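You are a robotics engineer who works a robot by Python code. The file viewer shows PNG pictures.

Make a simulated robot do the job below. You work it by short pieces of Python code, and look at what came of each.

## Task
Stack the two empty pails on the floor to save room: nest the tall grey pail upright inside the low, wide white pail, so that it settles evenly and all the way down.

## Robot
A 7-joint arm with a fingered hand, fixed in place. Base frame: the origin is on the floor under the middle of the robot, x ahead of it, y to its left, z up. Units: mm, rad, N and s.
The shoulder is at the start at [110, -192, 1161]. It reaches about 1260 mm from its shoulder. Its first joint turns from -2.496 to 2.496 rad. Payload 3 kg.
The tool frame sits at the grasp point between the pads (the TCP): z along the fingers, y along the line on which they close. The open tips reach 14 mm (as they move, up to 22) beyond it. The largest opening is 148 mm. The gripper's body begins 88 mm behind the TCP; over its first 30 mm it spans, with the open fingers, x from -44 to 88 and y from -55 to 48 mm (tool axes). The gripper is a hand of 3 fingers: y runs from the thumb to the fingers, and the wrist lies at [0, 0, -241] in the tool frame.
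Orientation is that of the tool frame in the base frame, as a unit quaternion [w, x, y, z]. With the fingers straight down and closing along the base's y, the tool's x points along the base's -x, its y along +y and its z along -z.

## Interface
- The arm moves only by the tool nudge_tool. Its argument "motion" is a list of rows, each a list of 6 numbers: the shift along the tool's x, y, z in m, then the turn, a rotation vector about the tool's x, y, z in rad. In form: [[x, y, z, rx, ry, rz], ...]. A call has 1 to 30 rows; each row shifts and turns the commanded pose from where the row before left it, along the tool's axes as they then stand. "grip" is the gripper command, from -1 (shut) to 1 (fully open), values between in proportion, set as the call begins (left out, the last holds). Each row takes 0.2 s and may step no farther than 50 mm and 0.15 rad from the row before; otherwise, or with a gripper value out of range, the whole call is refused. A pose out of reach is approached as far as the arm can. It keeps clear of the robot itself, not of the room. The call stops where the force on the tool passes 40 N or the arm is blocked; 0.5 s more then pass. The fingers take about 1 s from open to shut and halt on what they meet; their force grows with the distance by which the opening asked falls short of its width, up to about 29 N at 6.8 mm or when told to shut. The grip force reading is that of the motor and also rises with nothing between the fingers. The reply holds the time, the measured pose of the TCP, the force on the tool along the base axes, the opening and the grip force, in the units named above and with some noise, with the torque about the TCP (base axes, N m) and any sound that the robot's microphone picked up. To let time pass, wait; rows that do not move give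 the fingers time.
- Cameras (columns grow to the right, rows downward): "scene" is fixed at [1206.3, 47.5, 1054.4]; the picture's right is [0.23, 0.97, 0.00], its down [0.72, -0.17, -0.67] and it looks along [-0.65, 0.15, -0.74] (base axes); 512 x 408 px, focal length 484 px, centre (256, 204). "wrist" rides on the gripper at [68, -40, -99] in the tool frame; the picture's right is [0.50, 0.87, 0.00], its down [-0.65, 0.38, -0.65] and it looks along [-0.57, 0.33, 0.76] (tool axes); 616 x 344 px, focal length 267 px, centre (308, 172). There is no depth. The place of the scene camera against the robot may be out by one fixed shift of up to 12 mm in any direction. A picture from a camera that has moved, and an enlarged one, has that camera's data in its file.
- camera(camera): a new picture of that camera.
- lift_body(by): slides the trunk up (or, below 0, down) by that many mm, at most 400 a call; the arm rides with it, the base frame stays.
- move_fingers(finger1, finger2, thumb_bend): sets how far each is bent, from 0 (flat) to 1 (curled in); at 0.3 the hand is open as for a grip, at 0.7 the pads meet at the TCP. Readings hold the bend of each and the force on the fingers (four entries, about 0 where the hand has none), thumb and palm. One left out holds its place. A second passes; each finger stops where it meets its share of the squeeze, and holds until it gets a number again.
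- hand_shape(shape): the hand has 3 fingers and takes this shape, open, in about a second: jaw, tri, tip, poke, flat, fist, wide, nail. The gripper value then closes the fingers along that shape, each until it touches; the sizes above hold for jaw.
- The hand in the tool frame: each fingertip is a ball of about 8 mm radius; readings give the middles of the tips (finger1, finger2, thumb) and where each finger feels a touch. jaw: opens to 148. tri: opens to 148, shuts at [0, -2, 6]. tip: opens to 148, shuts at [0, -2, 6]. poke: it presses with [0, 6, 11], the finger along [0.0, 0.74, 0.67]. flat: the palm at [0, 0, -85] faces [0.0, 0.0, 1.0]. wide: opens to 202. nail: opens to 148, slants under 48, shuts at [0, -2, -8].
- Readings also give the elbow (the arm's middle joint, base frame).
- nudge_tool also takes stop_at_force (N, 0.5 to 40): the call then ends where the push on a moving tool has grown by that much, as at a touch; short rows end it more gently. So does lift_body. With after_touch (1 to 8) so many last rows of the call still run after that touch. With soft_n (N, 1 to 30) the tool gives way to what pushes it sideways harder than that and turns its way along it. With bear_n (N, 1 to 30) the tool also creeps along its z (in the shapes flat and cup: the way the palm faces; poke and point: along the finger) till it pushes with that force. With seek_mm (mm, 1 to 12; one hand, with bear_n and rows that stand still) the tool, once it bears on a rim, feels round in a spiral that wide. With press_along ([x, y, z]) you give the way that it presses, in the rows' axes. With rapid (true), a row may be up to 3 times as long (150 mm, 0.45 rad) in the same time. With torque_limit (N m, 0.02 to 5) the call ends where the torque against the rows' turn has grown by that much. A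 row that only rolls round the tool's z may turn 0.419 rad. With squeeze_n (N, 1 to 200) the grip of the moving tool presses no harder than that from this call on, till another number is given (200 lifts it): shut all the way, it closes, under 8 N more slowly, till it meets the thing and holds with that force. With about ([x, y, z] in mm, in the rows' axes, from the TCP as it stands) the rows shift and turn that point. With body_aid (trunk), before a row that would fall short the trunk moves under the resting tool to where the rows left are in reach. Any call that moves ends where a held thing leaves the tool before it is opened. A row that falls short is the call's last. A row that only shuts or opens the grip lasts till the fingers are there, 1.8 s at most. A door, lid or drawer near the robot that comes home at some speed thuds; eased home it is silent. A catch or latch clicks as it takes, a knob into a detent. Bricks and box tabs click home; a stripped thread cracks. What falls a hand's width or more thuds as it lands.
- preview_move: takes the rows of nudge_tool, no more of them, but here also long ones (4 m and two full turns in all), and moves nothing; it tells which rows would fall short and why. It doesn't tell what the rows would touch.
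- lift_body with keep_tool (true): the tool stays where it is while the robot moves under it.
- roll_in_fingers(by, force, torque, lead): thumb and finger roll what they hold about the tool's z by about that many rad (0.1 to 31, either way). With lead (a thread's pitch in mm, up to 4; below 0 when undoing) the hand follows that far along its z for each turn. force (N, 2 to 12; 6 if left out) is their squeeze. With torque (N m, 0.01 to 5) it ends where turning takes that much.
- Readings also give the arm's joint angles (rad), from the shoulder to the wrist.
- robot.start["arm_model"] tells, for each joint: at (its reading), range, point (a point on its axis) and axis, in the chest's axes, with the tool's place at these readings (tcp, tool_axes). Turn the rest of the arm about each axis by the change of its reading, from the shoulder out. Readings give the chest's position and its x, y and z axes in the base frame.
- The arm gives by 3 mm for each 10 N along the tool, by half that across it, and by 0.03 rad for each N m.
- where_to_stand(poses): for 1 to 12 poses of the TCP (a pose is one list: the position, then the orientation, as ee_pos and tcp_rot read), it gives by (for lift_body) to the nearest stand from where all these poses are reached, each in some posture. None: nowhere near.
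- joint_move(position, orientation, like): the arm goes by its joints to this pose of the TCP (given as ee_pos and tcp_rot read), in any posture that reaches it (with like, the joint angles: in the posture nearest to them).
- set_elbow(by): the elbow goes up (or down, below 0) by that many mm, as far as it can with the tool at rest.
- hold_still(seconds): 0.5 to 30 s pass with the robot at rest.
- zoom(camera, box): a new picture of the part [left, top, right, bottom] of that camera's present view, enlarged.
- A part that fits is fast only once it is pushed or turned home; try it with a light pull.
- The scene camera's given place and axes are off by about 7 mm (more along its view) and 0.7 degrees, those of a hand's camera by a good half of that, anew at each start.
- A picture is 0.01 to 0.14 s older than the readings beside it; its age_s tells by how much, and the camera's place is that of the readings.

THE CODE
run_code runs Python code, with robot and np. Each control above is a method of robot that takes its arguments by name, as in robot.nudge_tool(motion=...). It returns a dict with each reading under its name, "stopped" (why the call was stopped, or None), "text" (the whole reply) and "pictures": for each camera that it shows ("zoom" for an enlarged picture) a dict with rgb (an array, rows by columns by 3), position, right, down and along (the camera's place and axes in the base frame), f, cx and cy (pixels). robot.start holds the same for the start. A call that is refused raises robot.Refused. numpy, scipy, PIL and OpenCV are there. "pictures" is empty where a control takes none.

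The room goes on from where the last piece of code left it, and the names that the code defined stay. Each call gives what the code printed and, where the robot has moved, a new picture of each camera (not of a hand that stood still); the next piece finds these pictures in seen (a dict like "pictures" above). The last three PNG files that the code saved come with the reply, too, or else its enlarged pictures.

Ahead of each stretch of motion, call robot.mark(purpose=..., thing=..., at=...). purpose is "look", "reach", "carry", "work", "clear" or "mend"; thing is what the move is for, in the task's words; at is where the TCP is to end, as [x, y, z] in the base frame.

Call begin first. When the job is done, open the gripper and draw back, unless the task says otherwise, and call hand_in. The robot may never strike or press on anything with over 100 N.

Request:
begin()

```text
The code runs in /workdir/runs/start0.
clock: 0.0
ee_pos: [614.8, 221.4, 468.4]
tcp_rot: [-0.001, 0.0, 1.0, 0.0]
wrist_force: [0.5, 0.3, -0.7]
wrist_torque: [0.02, -0.02, -0.01]
opening: 147.9
gripper_force: 0.1
shape: jaw
bend: [0.3, 0.3, 0.3]
finger forces: [0.0, 0.1, 0.1, 0.0, 0.0, 0.0]
fingertips: [[70.6, 40.5, 6.1], [-71.5, 40.6, 6.1], [0.1, -82.1, 6.5]]
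joint angles: [0.059, 0.637, -0.632, -0.244, 0.48, -0.253, -0.745]
elbow: [505.0, 106.9, 961.2]
trunk travel left (down, up): [-279.0, 611.0]
chest position: [1.9, 0.0, 1075.8]
chest axes: [[1.0, 0.0002, -0.0018], [-0.0002, 1.0, 0.0002], [0.0018, -0.0002, 1.0]]
at 0 s; pictures: scene, wrist
```

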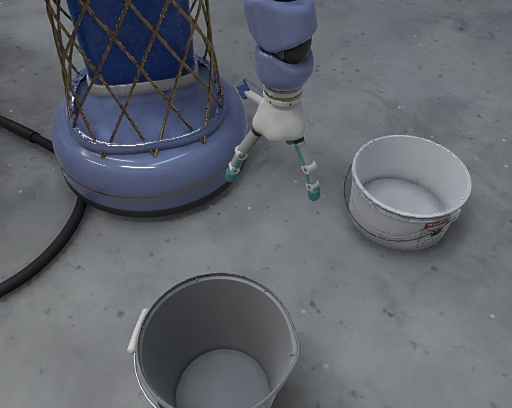

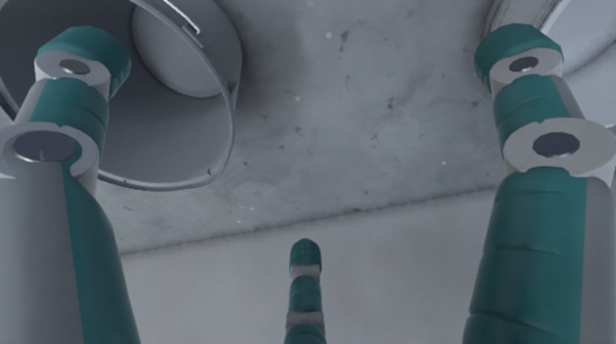

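```python
from PIL import Image
import json
print(robot.start.keys())
print(robot.start['arm_model'])
for k,p in robot.start['pictures'].items():
    print(k,{a:(b if a!='rgb' else b.shape) for a,b in p.items()})
z1=robot.zoom(camera='scene',box=[110,255,320,408])
z2=robot.zoom(camera='scene',box=[330,120,490,260])
for z in (z1,z2):
    p=z['pictures']['zoom'];print({a:(b if a!='rgb' else b.shape) for a,b in p.items()})
```

```text
dict_keys(['stopped', 'text', 'clock', 'ee_pos', 'tcp_rot', 'wrist_force', 'wrist_torque', 'opening', 'gripper_force', 'shape', 'bend', 'finger forces', 'fingertips', 'joint angles', 'elbow', 'trunk travel left (down, up)', 'chest position', 'chest axes', 'pictures', 'arm_model'])
{'at': [0.06021, 0.63705, -0.63233, -0.2447, 0.48049, -0.25272, -0.74543], 'range': [[-2.46091, 2.46091], [-0.41888, 0.64577], [-0.62832, 0.62832], [-0.29671, 0.64577], [-2.86234, 2.86234], [-0.68068, 0.68068], [-3.00197, 3.00197]], 'point': [[107.9, -191.8, 85.3], [231.4, -199.2, -86.6], [369.4, -160.4, -38.4], [503.6, 104.7, -113.1], [540.9, 144.8, -170.8], [612.5, 221.9, -366.5], [612.7, 221.8, -426.5]], 'axis': [[0.0018, -0.0002, -1.0], [-0.1805, -2.9946, 0.0004], [0.6701, -0.0406, -1.884], [3.5139, -1.4188, 1.2805], [0.4681, 0.5048, -0.7253], [2.2043, -2.0349, 0.0064], [0.0025, -0.0004, -1.0]], 'slides': [False, False, False, False, False, False, False], 'tcp': [613.2, 221.8, -607.1], 'tool_axes': [[-1.0, 0.0, -0.0025], [0.0, 1.0, -0.0004], [0.0025, -0.0004, -1.0]]}
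scene {'position': array([1206.3,   47.5, 1054.4]), 'right': array([0.2253, 0.9743, 0.    ]), 'down': array([ 0.7233, -0.1673, -0.67  ]), 'along': array([-0.6528,  0.151 , -0.7423]), 'f': 484.4, 'cx': 256.0, 'cy': 204.0, 'age_s': 0.054, 'rgb': (408, 512, 3)}
wrist {'position': array([545.2, 182. , 567.6]), 'right': array([-5.014e-01,  8.651e-01,  8.000e-04]), 'down': array([0.6553, 0.3793, 0.6532]), 'along': array([ 0.5649,  0.328 , -0.7571]), 'f': 267.4, 'cx': 308.0, 'cy': 172.0, 'age_s': 0.017, 'rgb': (344, 616, 3)}
{'position': array([1206.3,   47.5, 1054.4]), 'right': array([0.2253, 0.9743, 0.    ]), 'down': array([ 0.7233, -0.1673, -0.67  ]), 'along': array([-0.6528,  0.151 , -0.7423]), 'f': 1181.1, 'cx': 356.0, 'cy': -89.4, 'age_s': 0.054, 'rgb': (408, 512, 3)}
{'position': array([1206.3,   47.5, 1054.4]), 'right': array([0.2253, 0.9743, 0.    ]), 'down': array([ 0.7233, -0.1673, -0.67  ]), 'along': array([-0.6528,  0.151 , -0.7423]), 'f': 1411.8, 'cx': -192.8, 'cy': 244.8, 'age_s': 0.054, 'rgb': (408, 512, 3)}
at 0 s; pictures: 002_zoom.png, 003_zoom.png
```

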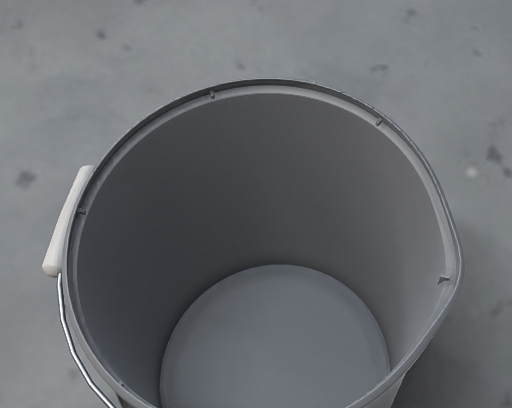

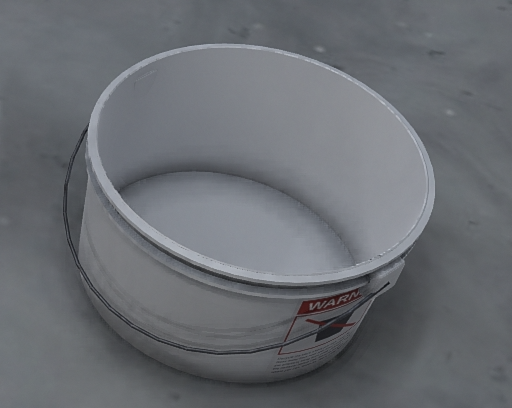

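```python
import cv2
S0=robot.start['pictures']['scene'];W0=robot.start['pictures']['wrist']
ZG=z1['pictures']['zoom'];ZW=z2['pictures']['zoom']
z3=robot.zoom(camera='wrist',box=[0,0,308,200]);ZWG=z3['pictures']['zoom']
z4=robot.zoom(camera='wrist',box=[416,0,616,130]);ZWW=z4['pictures']['zoom']
def up(p,name,s=2):
    Image.fromarray(p['rgb']).resize((p['rgb'].shape[1]*s,p['rgb'].shape[0]*s),Image.LANCZOS).save(name)
up(S0,'s0.png');up(ZWG,'zwg.png');up(ZWW,'zww.png')
```

```text
at 0 s; pictures: s0.png, zwg.png, zww.png
```

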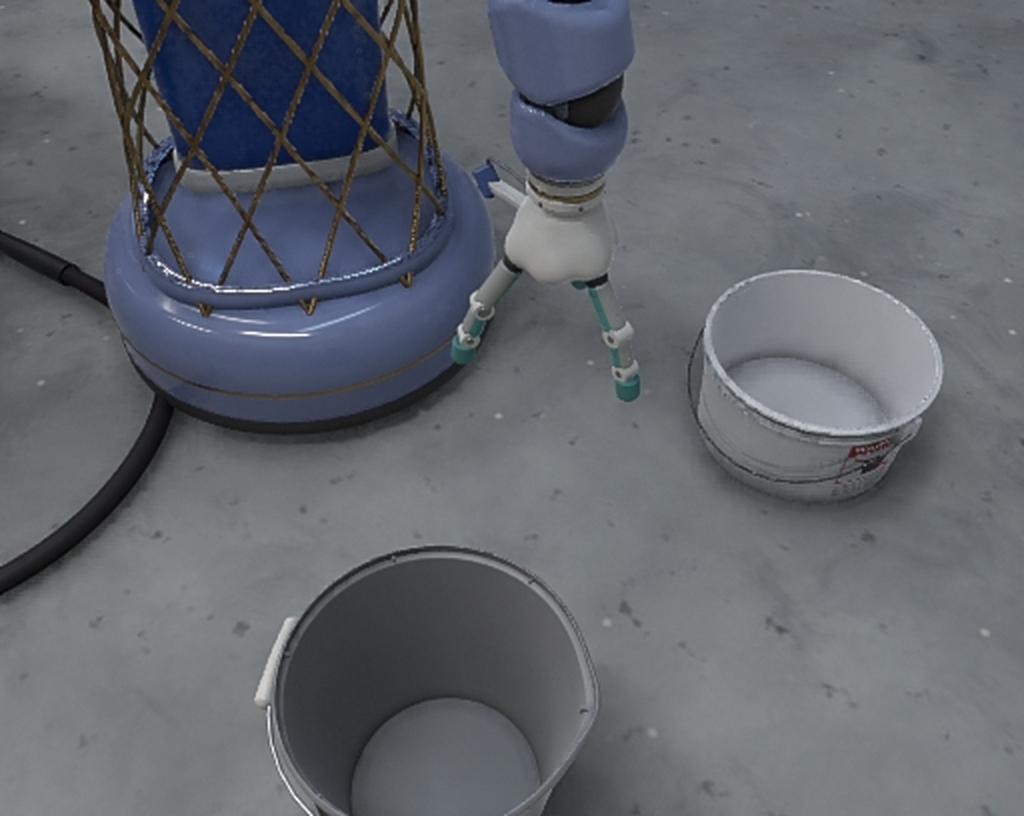

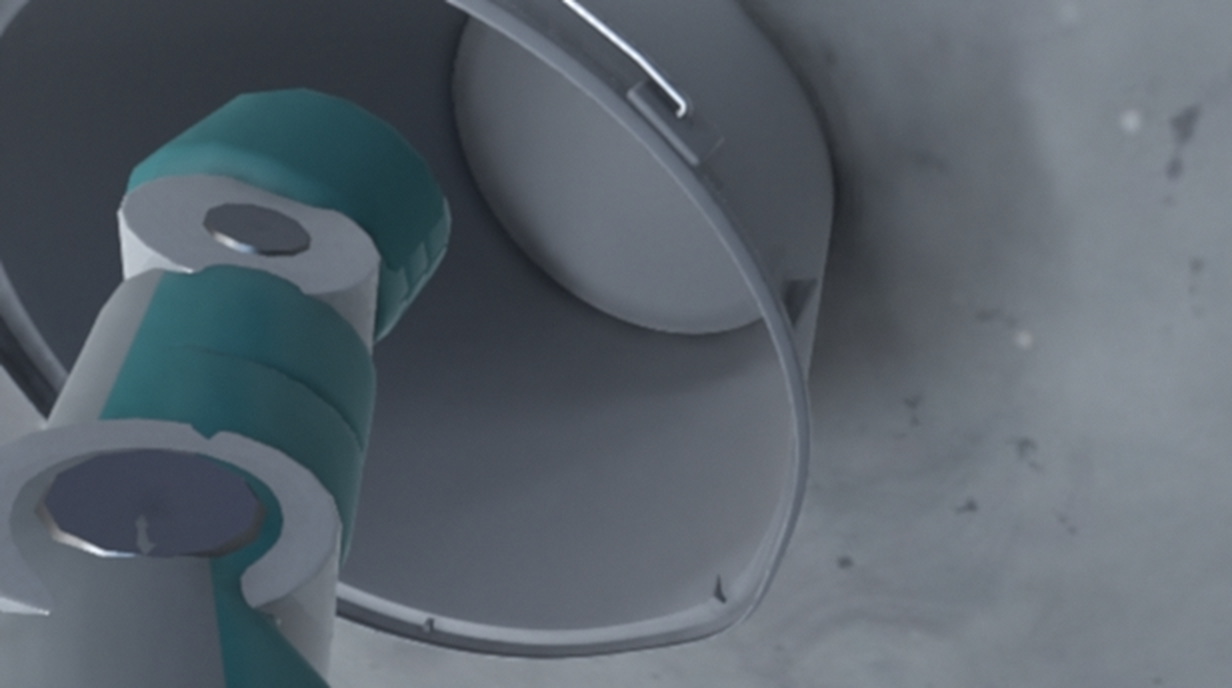

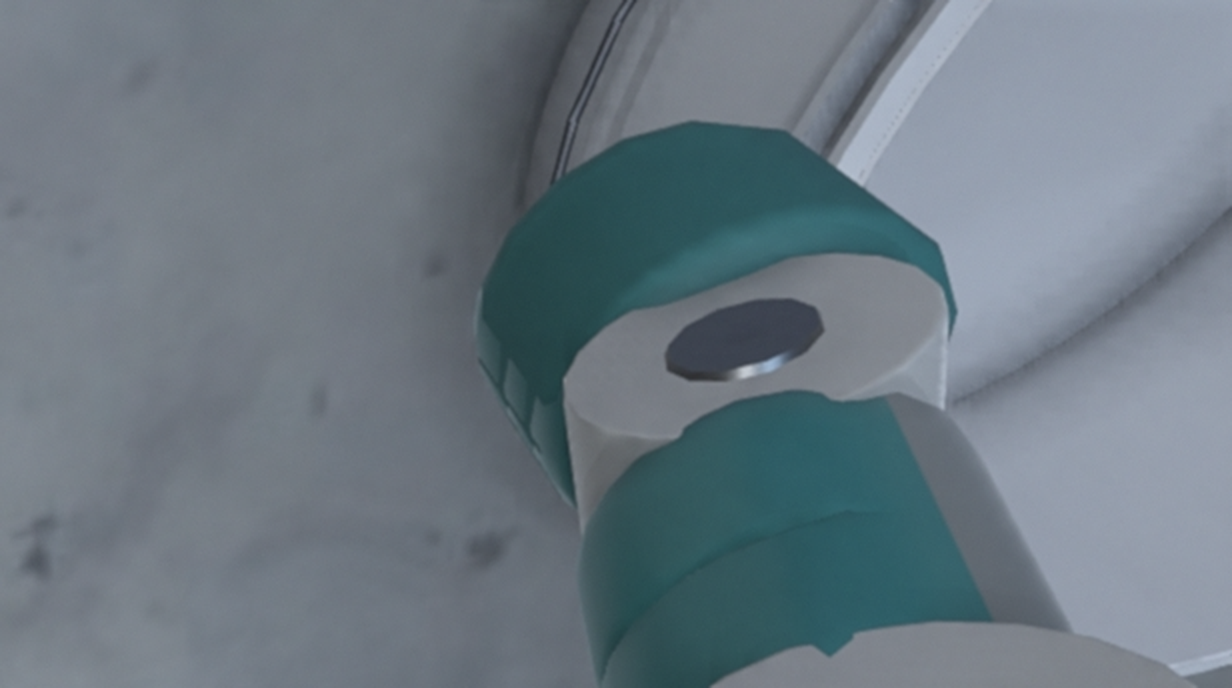

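```python
from scipy.optimize import least_squares
from scipy.spatial.transform import Rotation as Rot
def ray(p,u,v):
    d=p['along']+p['right']*(u-p['cx'])/p['f']+p['down']*(v-p['cy'])/p['f'];return d/np.linalg.norm(d)
def onz(p,u,v,z):
    d=ray(p,u,v);return p['position']+d*(z-p['position'][2])/d[2]
def proj(p,X):
    X=np.atleast_2d(X)-p['position'];a=X@p['along']
    return np.c_[p['cx']+p['f']*(X@p['right'])/a,p['cy']+p['f']*(X@p['down'])/a]
def tri(obs):
    A=np.zeros((3,3));b=np.zeros(3)
    for p,u,v in obs:
        d=ray(p,u,v);M=np.eye(3)-np.outer(d,d);A+=M;b+=M@p['position']
    X=np.linalg.solve(A,b)
    return X,[np.linalg.norm(np.cross(X-p['position'],ray(p,u,v))) for p,u,v in obs]
def circ(P):
    P=np.array(P);A=np.c_[2*P[:,0],2*P[:,1],np.ones(len(P))];s=np.linalg.lstsq(A,(P[:,:2]**2).sum(1),rcond=None)[0]
    r=np.sqrt(s[2]+s[0]**2+s[1]**2);return s[0].round(1),s[1].round(1),r.round(1),np.std(np.hypot(P[:,0]-s[0],P[:,1]-s[1])).round(2)
print('spout rib',tri([(ZG,444,280),(ZWG,720/2,590/2)]))
gr=[(275,79),(213,88),(160,109),(120,140),(92,178),(72,220),(63,262),(340,91),(385,117),(420,152)]
gb=[(280,264),(240,271),(200,294),(172,332),(161,380),(320,271),(360,298),(383,335),(389,362)]
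wgb=[(455/2,90/2),(470/2,170/2),(520/2,250/2),(600/2,310/2),(690/2,334/2),(760/2,320/2),(465/2,25/2)]
for z in (0,5,10,20):
    print('gb',z,circ([onz(ZG,*q,z) for q in gb]),circ([onz(ZWG,*q,z) for q in wgb]))
for z in (230,250,270,290):
    print('gr',z,circ([onz(ZG,*q,z) for q in gr]))
wr=[(225,43),(170,49),(120,72),(93,110),(88,145),(105,190),(150,235),(210,267),(280,283),(340,279),(395,257),(425,222),(435,185),(420,140),(380,97),(330,68),(280,51)]
wb=[(120,190),(150,176),(190,171),(240,177),(290,197),(330,226),(355,260)]
wob=[(80,275),(100,315),(140,352),(200,376),(260,383),(310,373),(345,350)]
for z in (0,5,10):print('wb',z,circ([onz(ZW,*q,z) for q in wb]),circ([onz(ZW,*q,z) for q in wob]))
for z in (130,150,170,190):print('wr',z,circ([onz(ZW,*q,z) for q in wr]))
up(ZG,'zg.png');up(ZW,'zw.png');up(W0,'w0.png')
```

```text
spout rib (array([859.71641641, 188.75338507, 249.88568274]), [np.float64(3.477068374123166), np.float64(3.477068374123179)])
gb 0 (np.float64(800.6), np.float64(67.6), np.float64(101.6), np.float64(0.39)) (np.float64(806.1), np.float64(56.3), np.float64(104.0), np.float64(0.53))
gb 5 (np.float64(802.6), np.float64(67.5), np.float64(101.1), np.float64(0.39)) (np.float64(803.8), np.float64(57.4), np.float64(103.1), np.float64(0.53))
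gb 10 (np.float64(804.5), np.float64(67.4), np.float64(100.6), np.float64(0.39)) (np.float64(801.5), np.float64(58.5), np.float64(102.2), np.float64(0.52))
gb 20 (np.float64(808.3), np.float64(67.2), np.float64(99.7), np.float64(0.38)) (np.float64(796.9), np.float64(60.7), np.float64(100.4), np.float64(0.51))
gr 230 (np.float64(790.8), np.float64(69.5), np.float64(145.1), np.float64(0.67))
gr 250 (np.float64(800.9), np.float64(68.9), np.float64(141.6), np.float64(0.66))
gr 270 (np.float64(811.0), np.float64(68.4), np.float64(138.1), np.float64(0.64))
gr 290 (np.float64(821.0), np.float64(67.9), np.float64(134.5), np.float64(0.62))
wb 0 (np.float64(404.0), np.float64(651.3), np.float64(138.6), np.float64(0.7)) (np.float64(402.1), np.float64(654.0), np.float64(141.0), np.float64(0.6))
wb 5 (np.float64(407.8), np.float64(648.4), np.float64(137.9), np.float64(0.7)) (np.float64(406.0), np.float64(651.2), np.float64(140.3), np.float64(0.6))
wb 10 (np.float64(411.6), np.float64(645.6), np.float64(137.3), np.float64(0.69)) (np.float64(409.8), np.float64(648.3), np.float64(139.6), np.float64(0.59))
wr 130 (np.float64(376.1), np.float64(672.5), np.float64(158.5), np.float64(1.41))
wr 150 (np.float64(394.1), np.float64(659.0), np.float64(155.1), np.float64(1.38))
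wr 170 (np.float64(412.0), np.float64(645.5), np.float64(151.7), np.float64(1.35))
wr 190 (np.float64(430.0), np.float64(631.9), np.float64(148.2), np.float64(1.32))
at 0 s; pictures: zg.png, zw.png, w0.png
```

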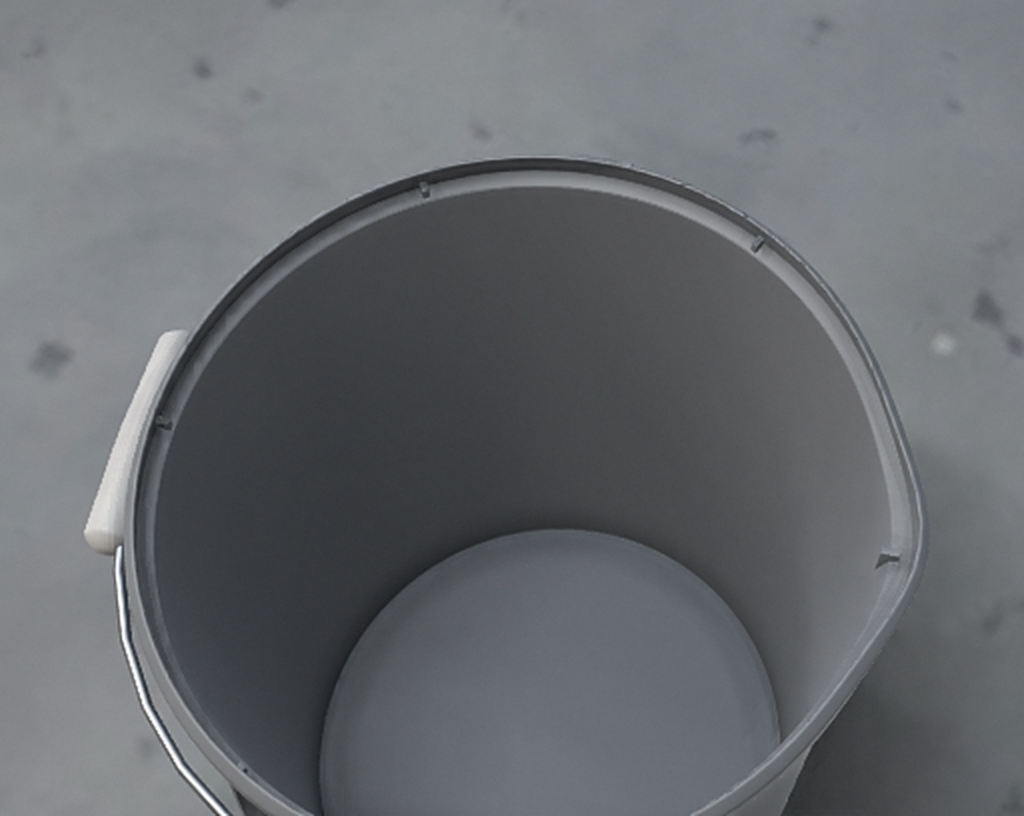

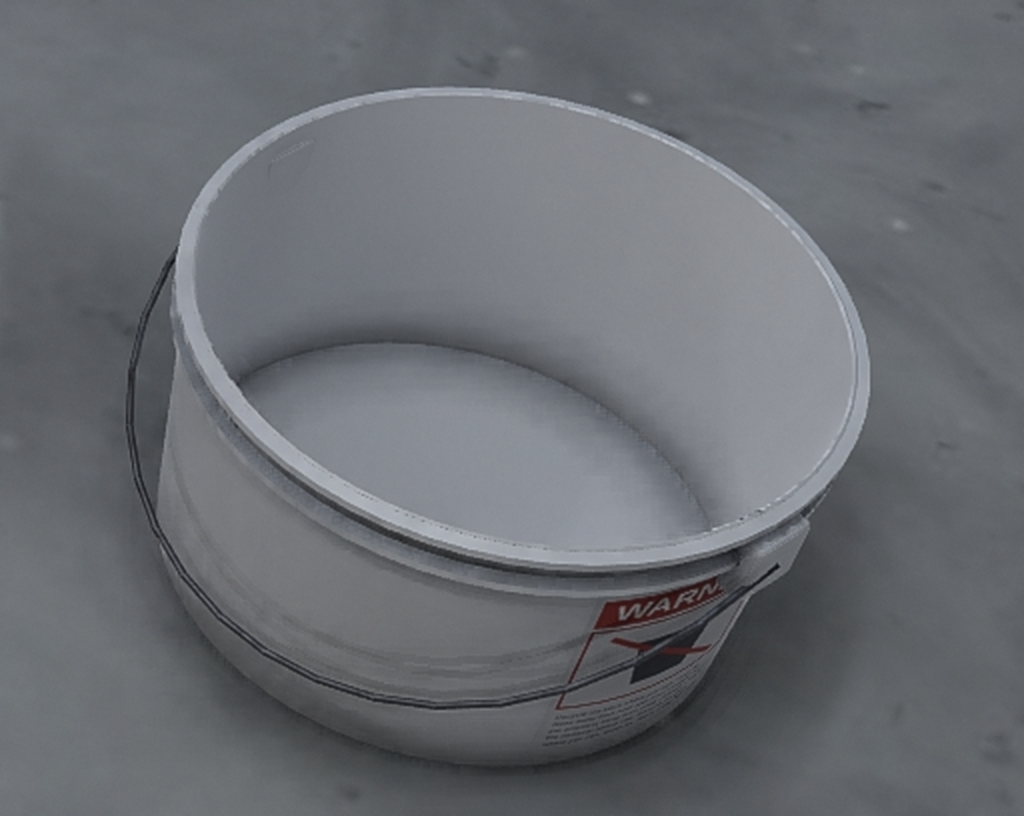

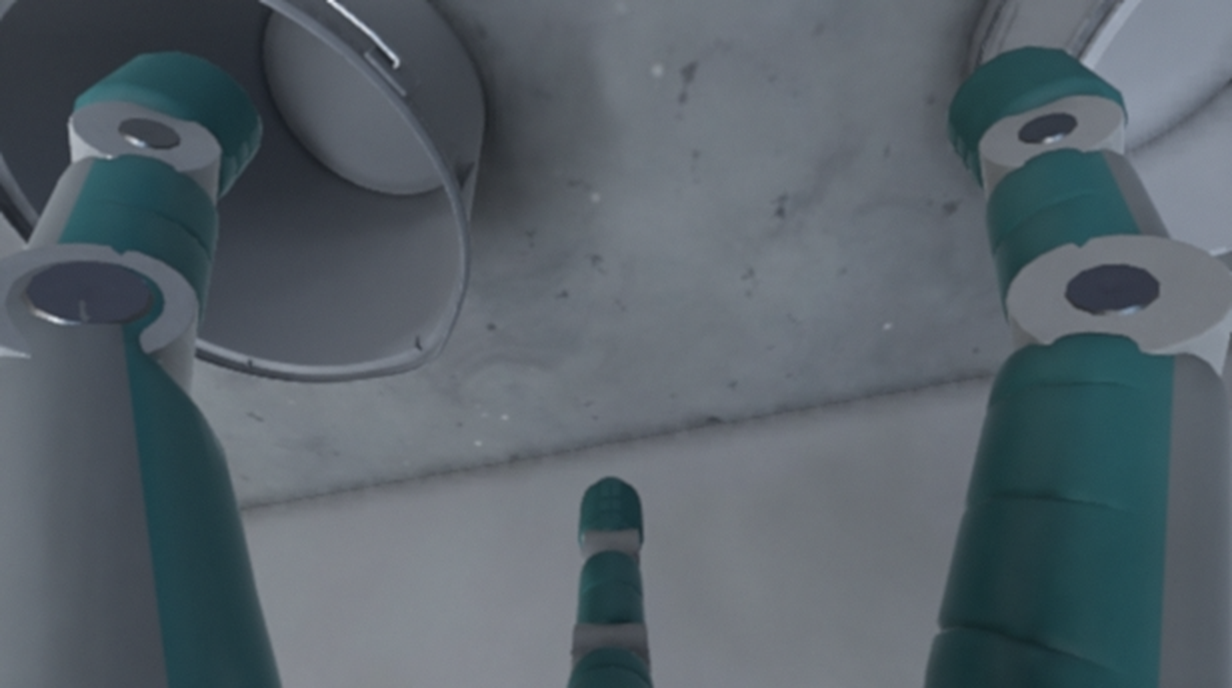

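```python
c=np.array([802.,67.,0]);a=np.radians(65.)
sp=np.array([np.cos(a),np.sin(a),0]);n=np.array([-sp[1],sp[0],0])
for nm,q in [('rib1',(424,190)),('rib2',(757,243)),('rib3',(163,424)),('rib4',(245,768)),('spout',(888,560))]:
    X=onz(ZG,q[0]/2,q[1]/2,245)-c;print(nm,np.hypot(*X[:2]).round(1),np.degrees(np.arctan2(X[1],X[0])).round(1))
for z in (120,140,160,180,200,220,240):
    A=onz(ZG,173/2,338/2,z)-c;B=onz(ZG,103/2,540/2,z)-c;M=(A+B)/2
    print(z,'grip mid r,ang',np.hypot(*M[:2]).round(1),np.degrees(np.arctan2(M[1],M[0])).round(1),'len',np.linalg.norm(A-B).round(1),'dir',np.degrees(np.arctan2(*(B-A)[1::-1])).round(1))
c2=np.array([804,57.5,0])
for z in (200,215,230,245):
    A=onz(ZWG,683/2,110/2,z)-c2;print(z,'pivot',np.hypot(*A[:2]).round(1),np.degrees(np.arctan2(A[1],A[0])).round(1))
zh=robot.zoom(camera='scene',box=[210,70,340,210])
zb=robot.zoom(camera='scene',box=[115,295,215,408])
zp=robot.zoom(camera='wrist',box=[140,0,260,90])
for z,nm in((zh,'zh.png'),(zb,'zb.png'),(zp,'zp.png')):up(z['pictures']['zoom'],nm)
```

```text
rib1 138.6 -174.3
rib2 139.4 126.8
rib3 136.7 -114.7
rib4 132.1 -53.8
spout 137.9 66.1
120 grip mid r,ang 195.9 -129.7 len 96.1 dir -21.8
140 grip mid r,ang 186.6 -127.5 len 94.1 dir -21.8
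160 grip mid r,ang 177.6 -125.2 len 92.0 dir -21.8
180 grip mid r,ang 169.0 -122.6 len 90.0 dir -21.8
200 grip mid r,ang 160.7 -119.7 len 87.9 dir -21.8
220 grip mid r,ang 152.9 -116.6 len 85.9 dir -21.8
240 grip mid r,ang 145.6 -113.1 len 83.8 dir -21.8
200 pivot 126.1 157.0
215 pivot 132.6 156.7
230 pivot 139.2 156.5
245 pivot 145.8 156.3
at 0 s; pictures: zh.png, zb.png, zp.png
```

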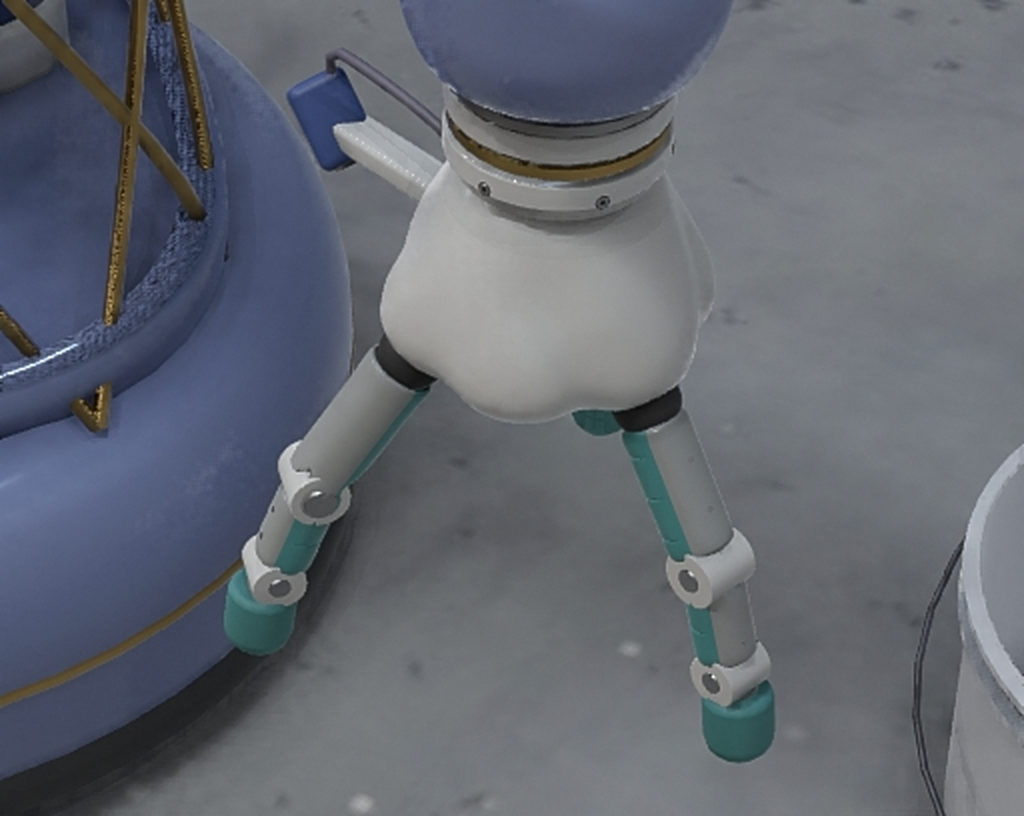

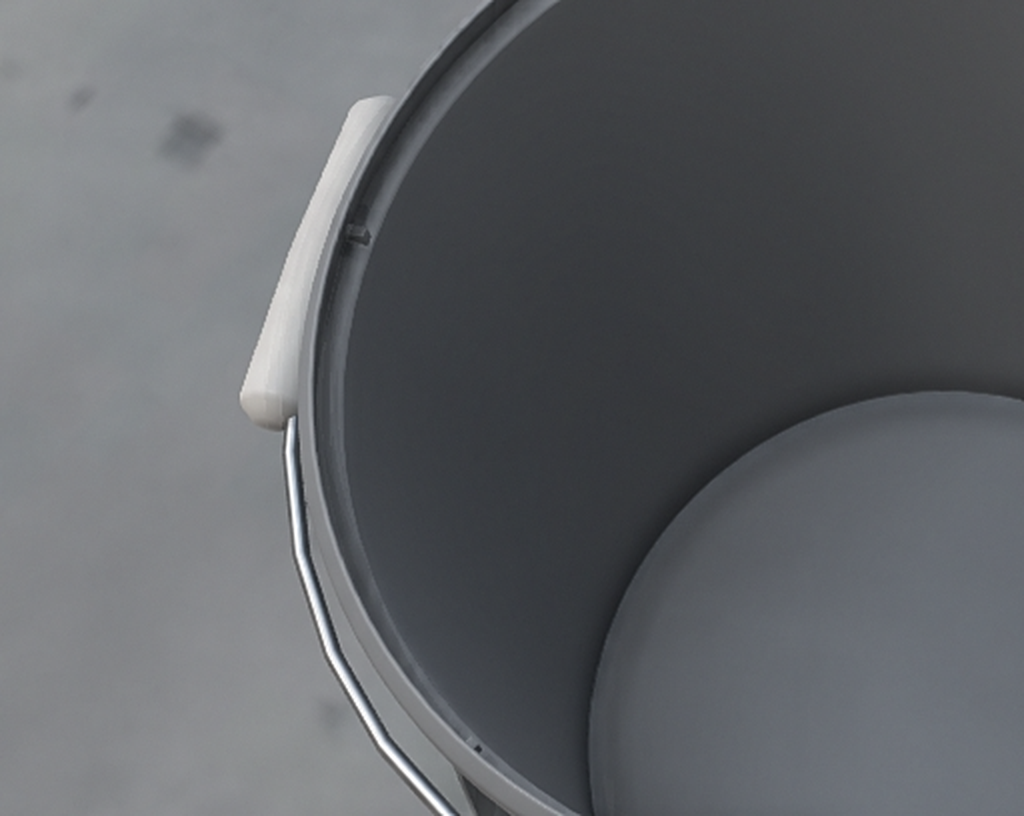

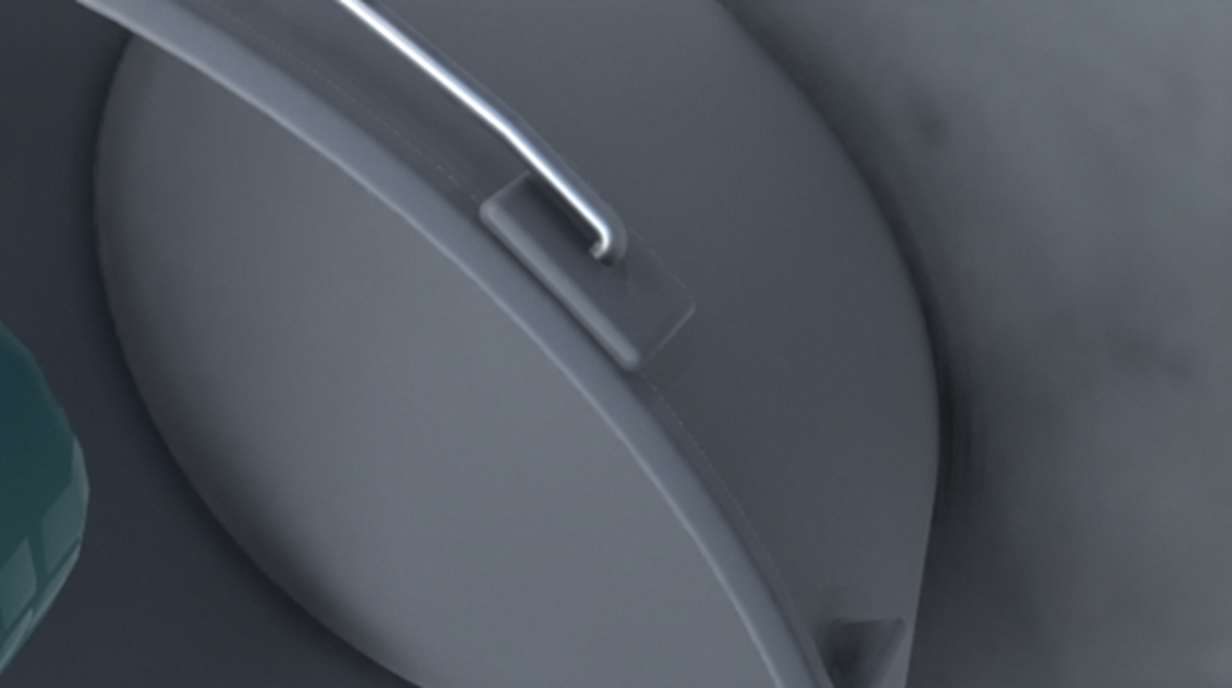

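```python
ZH=zh['pictures']['zoom']
def q2R(q):return Rot.from_quat([q[1],q[2],q[3],q[0]]).as_matrix()
def R2q(R):
    q=Rot.from_matrix(R).as_quat();return [float(q[3]),float(q[0]),float(q[1]),float(q[2])]
st=robot.start;P0=np.array(st['ee_pos']);R0=q2R(st['tcp_rot'])
tips=P0+np.array(st['fingertips'])@R0.T
print('tips in zh (2x):',(proj(ZH,tips)*2).round())
print('tips in w0 (2x):',(proj(W0,tips)*2).round())
# floor marks in both
for nm,s,w in [('white dot',(652/2,733/2),(595/2,197/2)),('dot2',(607/2,622/2),(657/2,71/2)),('dark',(779/2,627/2),(780/2,207/2))]:
    print(nm,onz(S0,*s,0).round(1),onz(W0,*w,0).round(1))
def frame(phi,tau):
    phi=np.radians(phi);tau=np.radians(tau);e=np.array([np.cos(phi),np.sin(phi),0]);Z=np.array([0,0,1.])
    z=-np.cos(tau)*Z-np.sin(tau)*e;y=-np.cos(tau)*e+np.sin(tau)*Z
    return np.c_[np.cross(y,z),y,z]
def gp(c,phi,r,z):
    return np.array([c[0]+r*np.cos(np.radians(phi)),c[1]+r*np.sin(np.radians(phi)),z])
G=(804,58);Wc=(406,645)
for p1,p2 in((186,230),(186,245),(200,245)):
    poses=[list(gp(G,p1,135,310))+R2q(frame(p1,15)),list(gp(G,p1,122,186))+R2q(frame(p1,15)),list(gp(G,p1,122,410))+R2q(frame(p1,15)),
           list(gp(Wc,p2,122,410))+R2q(frame(p2,15)),list(gp(Wc,p2,122,186))+R2q(frame(p2,15))]
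    poses=[[float(v) for v in p] for p in poses]
    print(p1,p2,robot.where_to_stand(poses=poses)['text'])
```

```text
tips in zh (2x): [[588. 412.]
 [721. 728.]
 [254. 625.]]
tips in w0 (2x): [[969. 146.]
 [611. 499.]
 [251. 142.]]
white dot [794.6 304.5   0. ] [790.3 297.    0. ]
dot2 [648.6 295.7   0. ] [645.1 286.5   0. ]
dark [702.3 497.8   0. ] [694.6 486.7   0. ]
186 230 by: -200.0
186 245 by: -200.0
200 245 by: -200.0
at 0 s; pictures: scene, wrist
```

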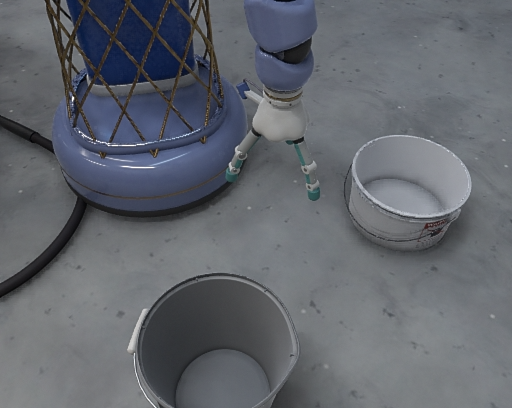

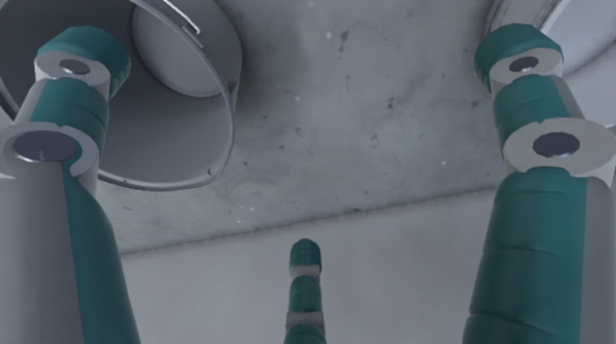

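```python
last=robot.start
def cur():return np.array(last['ee_pos'],float),q2R(last['tcp_rot'])
def rows_from(poses,start=None):
    P,R=start if start else cur();rows=[]
    for p,r in poses:
        rows.append([float(v) for v in np.r_[R.T@(p-P)/1000,Rot.from_matrix(R.T@r).as_rotvec()]]);P,R=p,r
    return rows
def ease(n):
    t=np.arange(1,n+1)/n;return 0.5-0.5*np.cos(np.pi*t)
def line(p1,R1,n,start=None):
    P,R=start if start else cur();rv=Rot.from_matrix(R.T@R1).as_rotvec()
    return [(P+(p1-P)*s,R@Rot.from_rotvec(rv*s).as_matrix()) for s in ease(n)]
def chk(rows):
    a=np.array(rows);print('n',len(a),'max step',np.linalg.norm(a[:,:3],axis=1).max().round(4),np.linalg.norm(a[:,3:],axis=1).max().round(3))
def show(r):
    for k in ('stopped','clock','ee_pos','tcp_rot','wrist_force','wrist_torque','opening','gripper_force','bend','finger forces','fingertips','joint angles','trunk travel left (down, up)'):print(k,r.get(k))
    for k in r:
        if k not in robot.start:print(k,r[k])
PHI=190
pA=gp(G,PHI,122,468);RA=frame(PHI,15)
rowsA=rows_from(line(pA,RA,16));chk(rowsA);print(pA)
print(robot.preview_move(motion=rowsA)['text'])
```

```text
n 16 max step 0.0192 0.138
[683.85345413  36.81492232 468.        ]
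would fall short: row 4, 5, 6, 7, 8, 9, 11 (row 4: joint 2, 3, 4 at its end (1 is at the shoulder); short by 13.0 mm and 0.087 rad; another posture of the arm reaches the last pose; with body_aid the robot looks for a place from which the rows are in reach)
fingertips at the last pose, as now bent (base frame): [[712.0, 114.0, 472.0], [736.0, -26.0, 472.0], [607.0, 24.0, 440.0]]
at 0 s; pictures: scene, wrist
```

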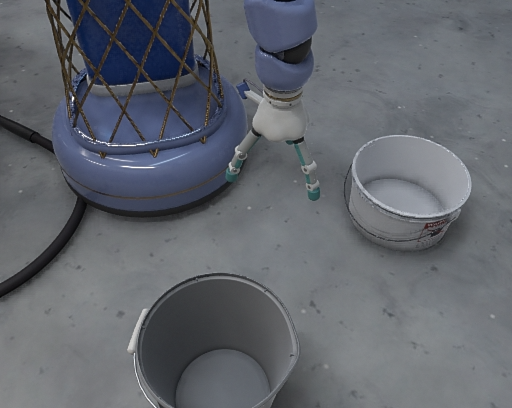

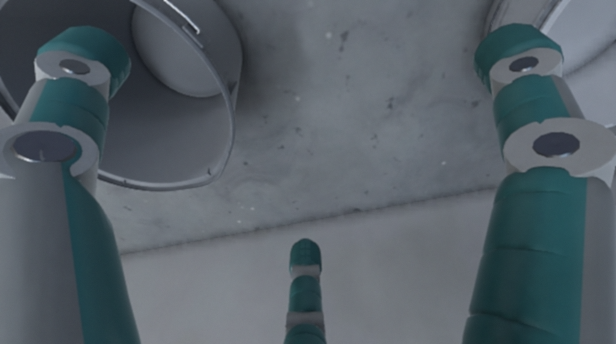

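```python
AM=robot.start['arm_model'];q_at=np.array(AM['at']);rng=np.array(AM['range']);pts=np.array(AM['point']);axs=np.array(AM['axis'])
tcp0=np.array(AM['tcp']);TA=np.array(AM['tool_axes']).T
CH=np.array(robot.start['chest position']);CA=np.array(robot.start['chest axes']).T
def fk(q,dz=0,allp=False):
    R=np.eye(3);t=np.zeros(3);J=[]
    for i in range(7):
        J.append(R@pts[i]+t)
        Ri=Rot.from_rotvec(axs[i]*(q[i]-q_at[i])).as_matrix();ti=pts[i]-Ri@pts[i]
        t=R@ti+t;R=R@Ri
    o=CH+[0,0,dz]
    if allp:return np.array([o+CA@j for j in J])
    return o+CA@(R@tcp0+t),CA@R@TA
print(fk(np.array(robot.start['joint angles'])))
mid=rng.mean(1);half=(rng[:,1]-rng[:,0])/2
def ik(p,R,q0,dz,w=0.0,qr=None):
    qr=q0 if qr is None else qr
    def f(q):
        P,Q=fk(q,dz);return np.r_[(P-p),300*Rot.from_matrix(R.T@Q).as_rotvec(),w*(q-qr)/half]
    s=least_squares(f,np.clip(q0,rng[:,0]+1e-3,rng[:,1]-1e-3),bounds=(rng[:,0],rng[:,1]));return s.x,np.linalg.norm(s.fun[:6])
rs=np.random.RandomState(0)
np.set_printoptions(suppress=True,linewidth=160)
def sols(p,R,dz,n=25):
    out=[]
    for i in range(n):
        q,e=ik(p,R,mid+half*rs.uniform(-.9,.9,7),dz,0.3,mid)
        if e<1 and not any(np.abs(q-o).max()<.1 for o in out):out.append(q)
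    return out
for nm,p,R,dz in [('above',pA,RA,0),('grasp',gp(G,PHI,122,186),RA,-200),('lift',gp(G,PHI,122,400),RA,-200),('over',gp(Wc,240,122,400),frame(240,15),-200),('down',gp(Wc,240,122,186),frame(240,15),-200)]:
    print(nm)
    for q in sols(p,R,dz):print('  ',q.round(2),'margin',(1-np.abs(q-mid)/half).min().round(2),'elbow',fk(q,dz,True)[3].round())
```

```text
(array([613.95769891, 223.72271142, 468.07258461]), array([[-1.00000272, -0.00160553,  0.00123337],
       [-0.00160214,  0.99999748,  0.00164656],
       [-0.00123597,  0.00164422, -1.00000273]]))
above
   [-0.3   0.21 -0.02  0.4  -0.07 -0.65  0.11] margin 0.05 elbow [362. -53. 575.]
   [ 0.49  0.08 -0.5   0.24  2.21  0.4   2.98] margin 0.01 elbow [324.  21. 674.]
   [ 2.18 -0.36 -0.21  0.12  0.22  0.14 -2.9 ] margin 0.03 elbow [408. -53. 895.]
   [ 1.33 -0.24 -0.63  0.1  -2.2  -0.27 -0.05] margin 0.0 elbow [393.  -5. 890.]
   [-0.78  0.2   0.31  0.25 -2.72  0.47 -2.86] margin 0.05 elbow [ 366. -104.  614.]
   [ 1.95 -0.16 -0.36 -0.16  0.53  0.36 -2.66] margin 0.11 elbow [ 381. -150.  721.]
   [ 1.63 -0.05 -0.63 -0.23 -2.09 -0.44  0.73] margin 0.0 elbow [ 430. -190.  777.]
grasp
   [-0.29  0.19 -0.02  0.35 -0.07 -0.56  0.12] margin 0.18 elbow [340. -60. 367.]
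   [ 0.13  0.15 -0.34  0.32 -0.59 -0.51 -0.12] margin 0.25 elbow [323.   8. 411.]
   [-0.82  0.55  0.46 -0.3  -0.   -0.06 -0.28] margin 0.0 elbow [548.  12. 708.]
   [-0.75  0.19  0.25  0.2  -2.78  0.4  -2.9 ] margin 0.03 elbow [349. -95. 397.]
   [ 0.28  0.13 -0.43  0.3  -0.74 -0.48 -0.16] margin 0.3 elbow [324.  20. 440.]
   [-1.47  0.24  0.54 -0.05 -2.24  0.27  3.  ] margin 0.0 elbow [337.  12. 509.]
lift
   [ 0.38  0.15 -0.56  0.3   2.2   0.53  2.94] margin 0.02 elbow [355.  38. 499.]
   [ 0.1   0.23 -0.49  0.41 -0.92 -0.68 -0.3 ] margin 0.0 elbow [366.  67. 483.]
   [-0.77  0.25  0.36  0.3  -2.66  0.59 -2.84] margin 0.05 elbow [415. -93. 452.]
   [-0.8   0.25  0.48  0.37  0.75 -0.68  0.46] margin 0.0 elbow [ 420. -140.  487.]
over
   [-1.09  0.35 -0.11  0.31 -0.18 -0.68  0.12] margin 0.01 elbow [214. 245. 483.]
   [-0.73  0.34 -0.35  0.18  2.72  0.52 -2.94] margin 0.02 elbow [233. 228. 503.]
down
   [-1.04  0.31 -0.12  0.18 -0.19 -0.47  0.17] margin 0.31 elbow [209. 206. 447.]
   [-0.66  0.31 -0.32  0.03  2.64  0.31 -2.79] margin 0.07 elbow [256. 197. 476.]
   [-1.2   0.52 -0.01 -0.21 -0.1  -0.16  0.27] margin 0.19 elbow [257. 343. 676.]
at 0 s; pictures: none, as the robot has not moved
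```

```python
def best(p,R,dz,q0):
    def f(q):
        P,Q=fk(q,dz);return np.r_[(P-p),300*Rot.from_matrix(R.T@Q).as_rotvec(),1.0*((q-mid)/half)**4]
    s=least_squares(f,np.clip(q0,rng[:,0]+1e-3,rng[:,1]-1e-3),bounds=(rng[:,0],rng[:,1]),max_nfev=60);return s.x,np.linalg.norm(s.fun[:6])
qS=np.array(robot.start['joint angles'])
for nm,p,R in [('grasp',gp(G,PHI,122,186),RA),('down',gp(Wc,245,122,186),frame(245,15))]:
    for dz in (-50,-100,-150,-200,-250):
        for q0 in (qS,np.array([-.3,.2,0,.35,0,-.55,.1])):
            q,e=best(p,R,dz,q0);print(nm,dz,q.round(2),'err',e.round(1),'margin',(1-np.abs(q-mid)/half).min().round(2),'elbow',fk(q,dz,True)[3].round())
```

```text
grasp -50 [-0.39  0.43  0.04 -0.23 -0.13 -0.04  0.27] err 0.0 margin 0.15 elbow [567.  23. 713.]
grasp -50 [-0.03  0.18 -0.16  0.2  -0.31 -0.38  0.09] err 0.0 margin 0.45 elbow [353. -44. 528.]
grasp -100 [-0.43  0.47  0.08 -0.28 -0.15 -0.01  0.26] err 0.0 margin 0.03 elbow [589.  33. 716.]
grasp -100 [-0.1   0.18 -0.14  0.26 -0.25 -0.44  0.07] err 0.0 margin 0.35 elbow [336. -43. 471.]
grasp -150 [ 0.38  0.49 -0.61 -0.28 -0.92 -0.11  1.53] err 0.0 margin 0.02 elbow [552. -26. 705.]
grasp -150 [-0.13  0.17 -0.13  0.31 -0.24 -0.5   0.05] err 0.0 margin 0.27 elbow [330. -40. 420.]
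grasp -200 [ 0.31  0.56 -0.63 -0.3  -0.25 -0.08  1.01] err 8.8 margin 0.0 elbow [556.   0. 705.]
grasp -200 [-0.52  0.19  0.15  0.33  0.2  -0.55  0.25] err 0.0 margin 0.19 elbow [352. -97. 379.]
grasp -250 [ 0.3   0.61 -0.63 -0.3   0.28 -0.11  0.53] err 29.8 margin 0.0 elbow [563.   2. 690.]
grasp -250 [-0.8   0.19  0.37  0.31  0.53 -0.55  0.38] err 0.0 margin 0.19 elbow [ 370. -131.  380.]
down -50 [-1.06  0.36 -0.08 -0.01 -0.13 -0.24  0.14] err 30.6 margin 0.54 elbow [247. 241. 638.]
down -50 [-1.06  0.36 -0.08 -0.01 -0.13 -0.24  0.14] err 30.6 margin 0.54 elbow [247. 241. 638.]
down -100 [-1.06  0.38 -0.08 -0.01 -0.12 -0.27  0.14] err 0.6 margin 0.5 elbow [252. 258. 608.]
down -100 [-1.06  0.38 -0.08 -0.01 -0.12 -0.27  0.14] err 0.6 margin 0.5 elbow [252. 258. 608.]
down -150 [-0.65  0.41 -0.37 -0.07 -0.39 -0.27  0.42] err 0.0 margin 0.42 elbow [301. 253. 614.]
down -150 [-0.87  0.31 -0.21  0.12 -0.27 -0.4   0.12] err 0.0 margin 0.42 elbow [235. 209. 511.]
down -200 [-0.58  0.47 -0.45 -0.13 -0.3  -0.25  0.53] err 0.0 margin 0.28 elbow [316. 267. 631.]
down -200 [-0.87  0.3  -0.22  0.18 -0.28 -0.46  0.07] err 0.0 margin 0.32 elbow [220. 201. 453.]
down -250 [-0.59  0.54 -0.49 -0.18 -0.1  -0.22  0.52] err 0.0 margin 0.19 elbow [311. 284. 647.]
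down -250 [-0.86  0.3  -0.24  0.22 -0.31 -0.52  0.04] err 0.0 margin 0.24 elbow [212. 202. 405.]
at 0 s; pictures: none, as the robot has not moved
```

```python
stp=[(530,186),(400,208),(300,268),(195,402),(155,550),(650,200),(750,252),(850,372)]
for z in (235,240,245):print('step',z,circ([onz(ZG,u/2,v/2,z) for u,v in stp]))
RA=frame(PHI,14);pA=gp(G,PHI,118,308)
rowsA=rows_from(line(pA,RA,16));chk(rowsA);print(pA)
print(robot.preview_move(motion=rowsA)['text'])
```

```text
step 235 (np.float64(795.8), np.float64(69.7), np.float64(133.5), np.float64(1.0))
step 240 (np.float64(798.3), np.float64(69.6), np.float64(132.7), np.float64(1.0))
step 245 (np.float64(800.8), np.float64(69.5), np.float64(131.9), np.float64(0.99))
n 16 max step 0.0248 0.138
[687.79268514  37.50951504 308.        ]
every row is in reach
fingertips at the last pose, as now bent (base frame): [[716.0, 115.0, 312.0], [740.0, -25.0, 312.0], [610.0, 24.0, 282.0]]
at 0 s; pictures: scene, wrist
```

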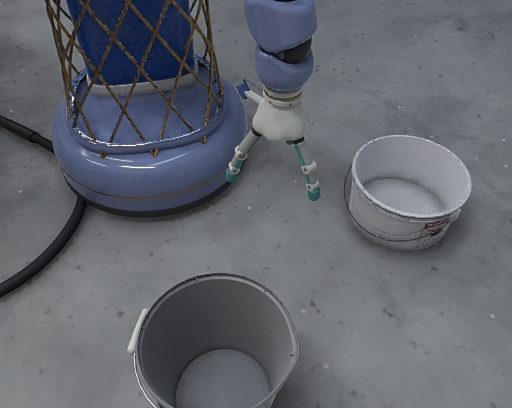

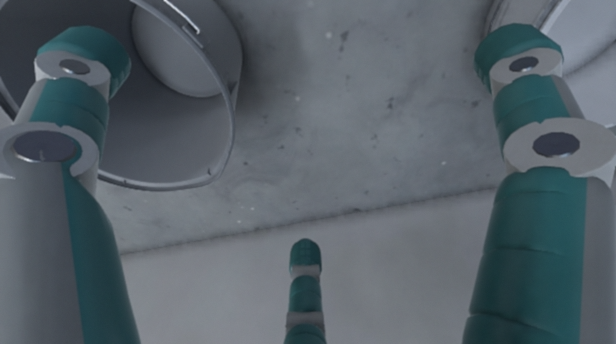

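```python
robot.mark(purpose='reach',thing='tall grey pail',at=[float(v) for v in pA])
last=robot.nudge_tool(motion=rowsA,grip=0.25);show(last)
```

```text
stopped None
clock 4.2
ee_pos [686.8, 37.6, 306.8]
tcp_rot [0.079, 0.638, 0.76, 0.093]
wrist_force [0.6, -0.9, -0.2]
wrist_torque [0.03, 0.0, 0.0]
opening 92.5
gripper_force 0.0
bend [0.45, 0.45, 0.45]
finger forces [0.0, 0.1, 0.1, 0.0, 0.0, 0.0]
fingertips [[47.0, 26.2, 6.7], [-46.9, 26.9, 6.6], [0.2, -54.3, 6.3]]
joint angles [0.422, 0.497, -0.595, -0.271, -0.709, -0.11, 1.246]
trunk travel left (down, up) [-279.0, 611.0]
joints allow a turn about the tool's z of [1.745, -4.363]
at 4 s; pictures: scene, wrist
```

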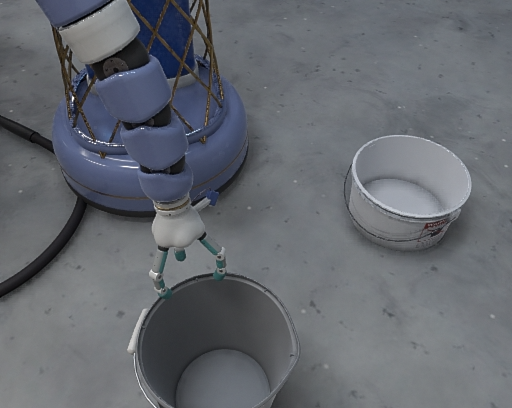

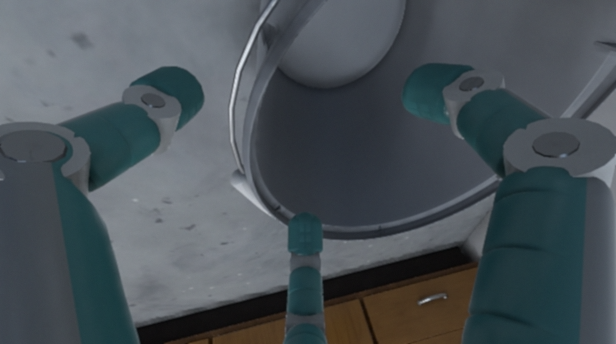

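```python
S1=seen['scene'];W1=seen['wrist'];st1=last
ZH1=robot.zoom(camera='scene',box=[125,185,255,310])['pictures']['zoom']
ZW1=robot.zoom(camera='wrist',box=[200,0,420,250])['pictures']['zoom']
up(W1,'w1.png');up(ZH1,'zh1.png');up(ZW1,'zw1.png')
```

```text
at 4 s; pictures: w1.png, zh1.png, zw1.png
```

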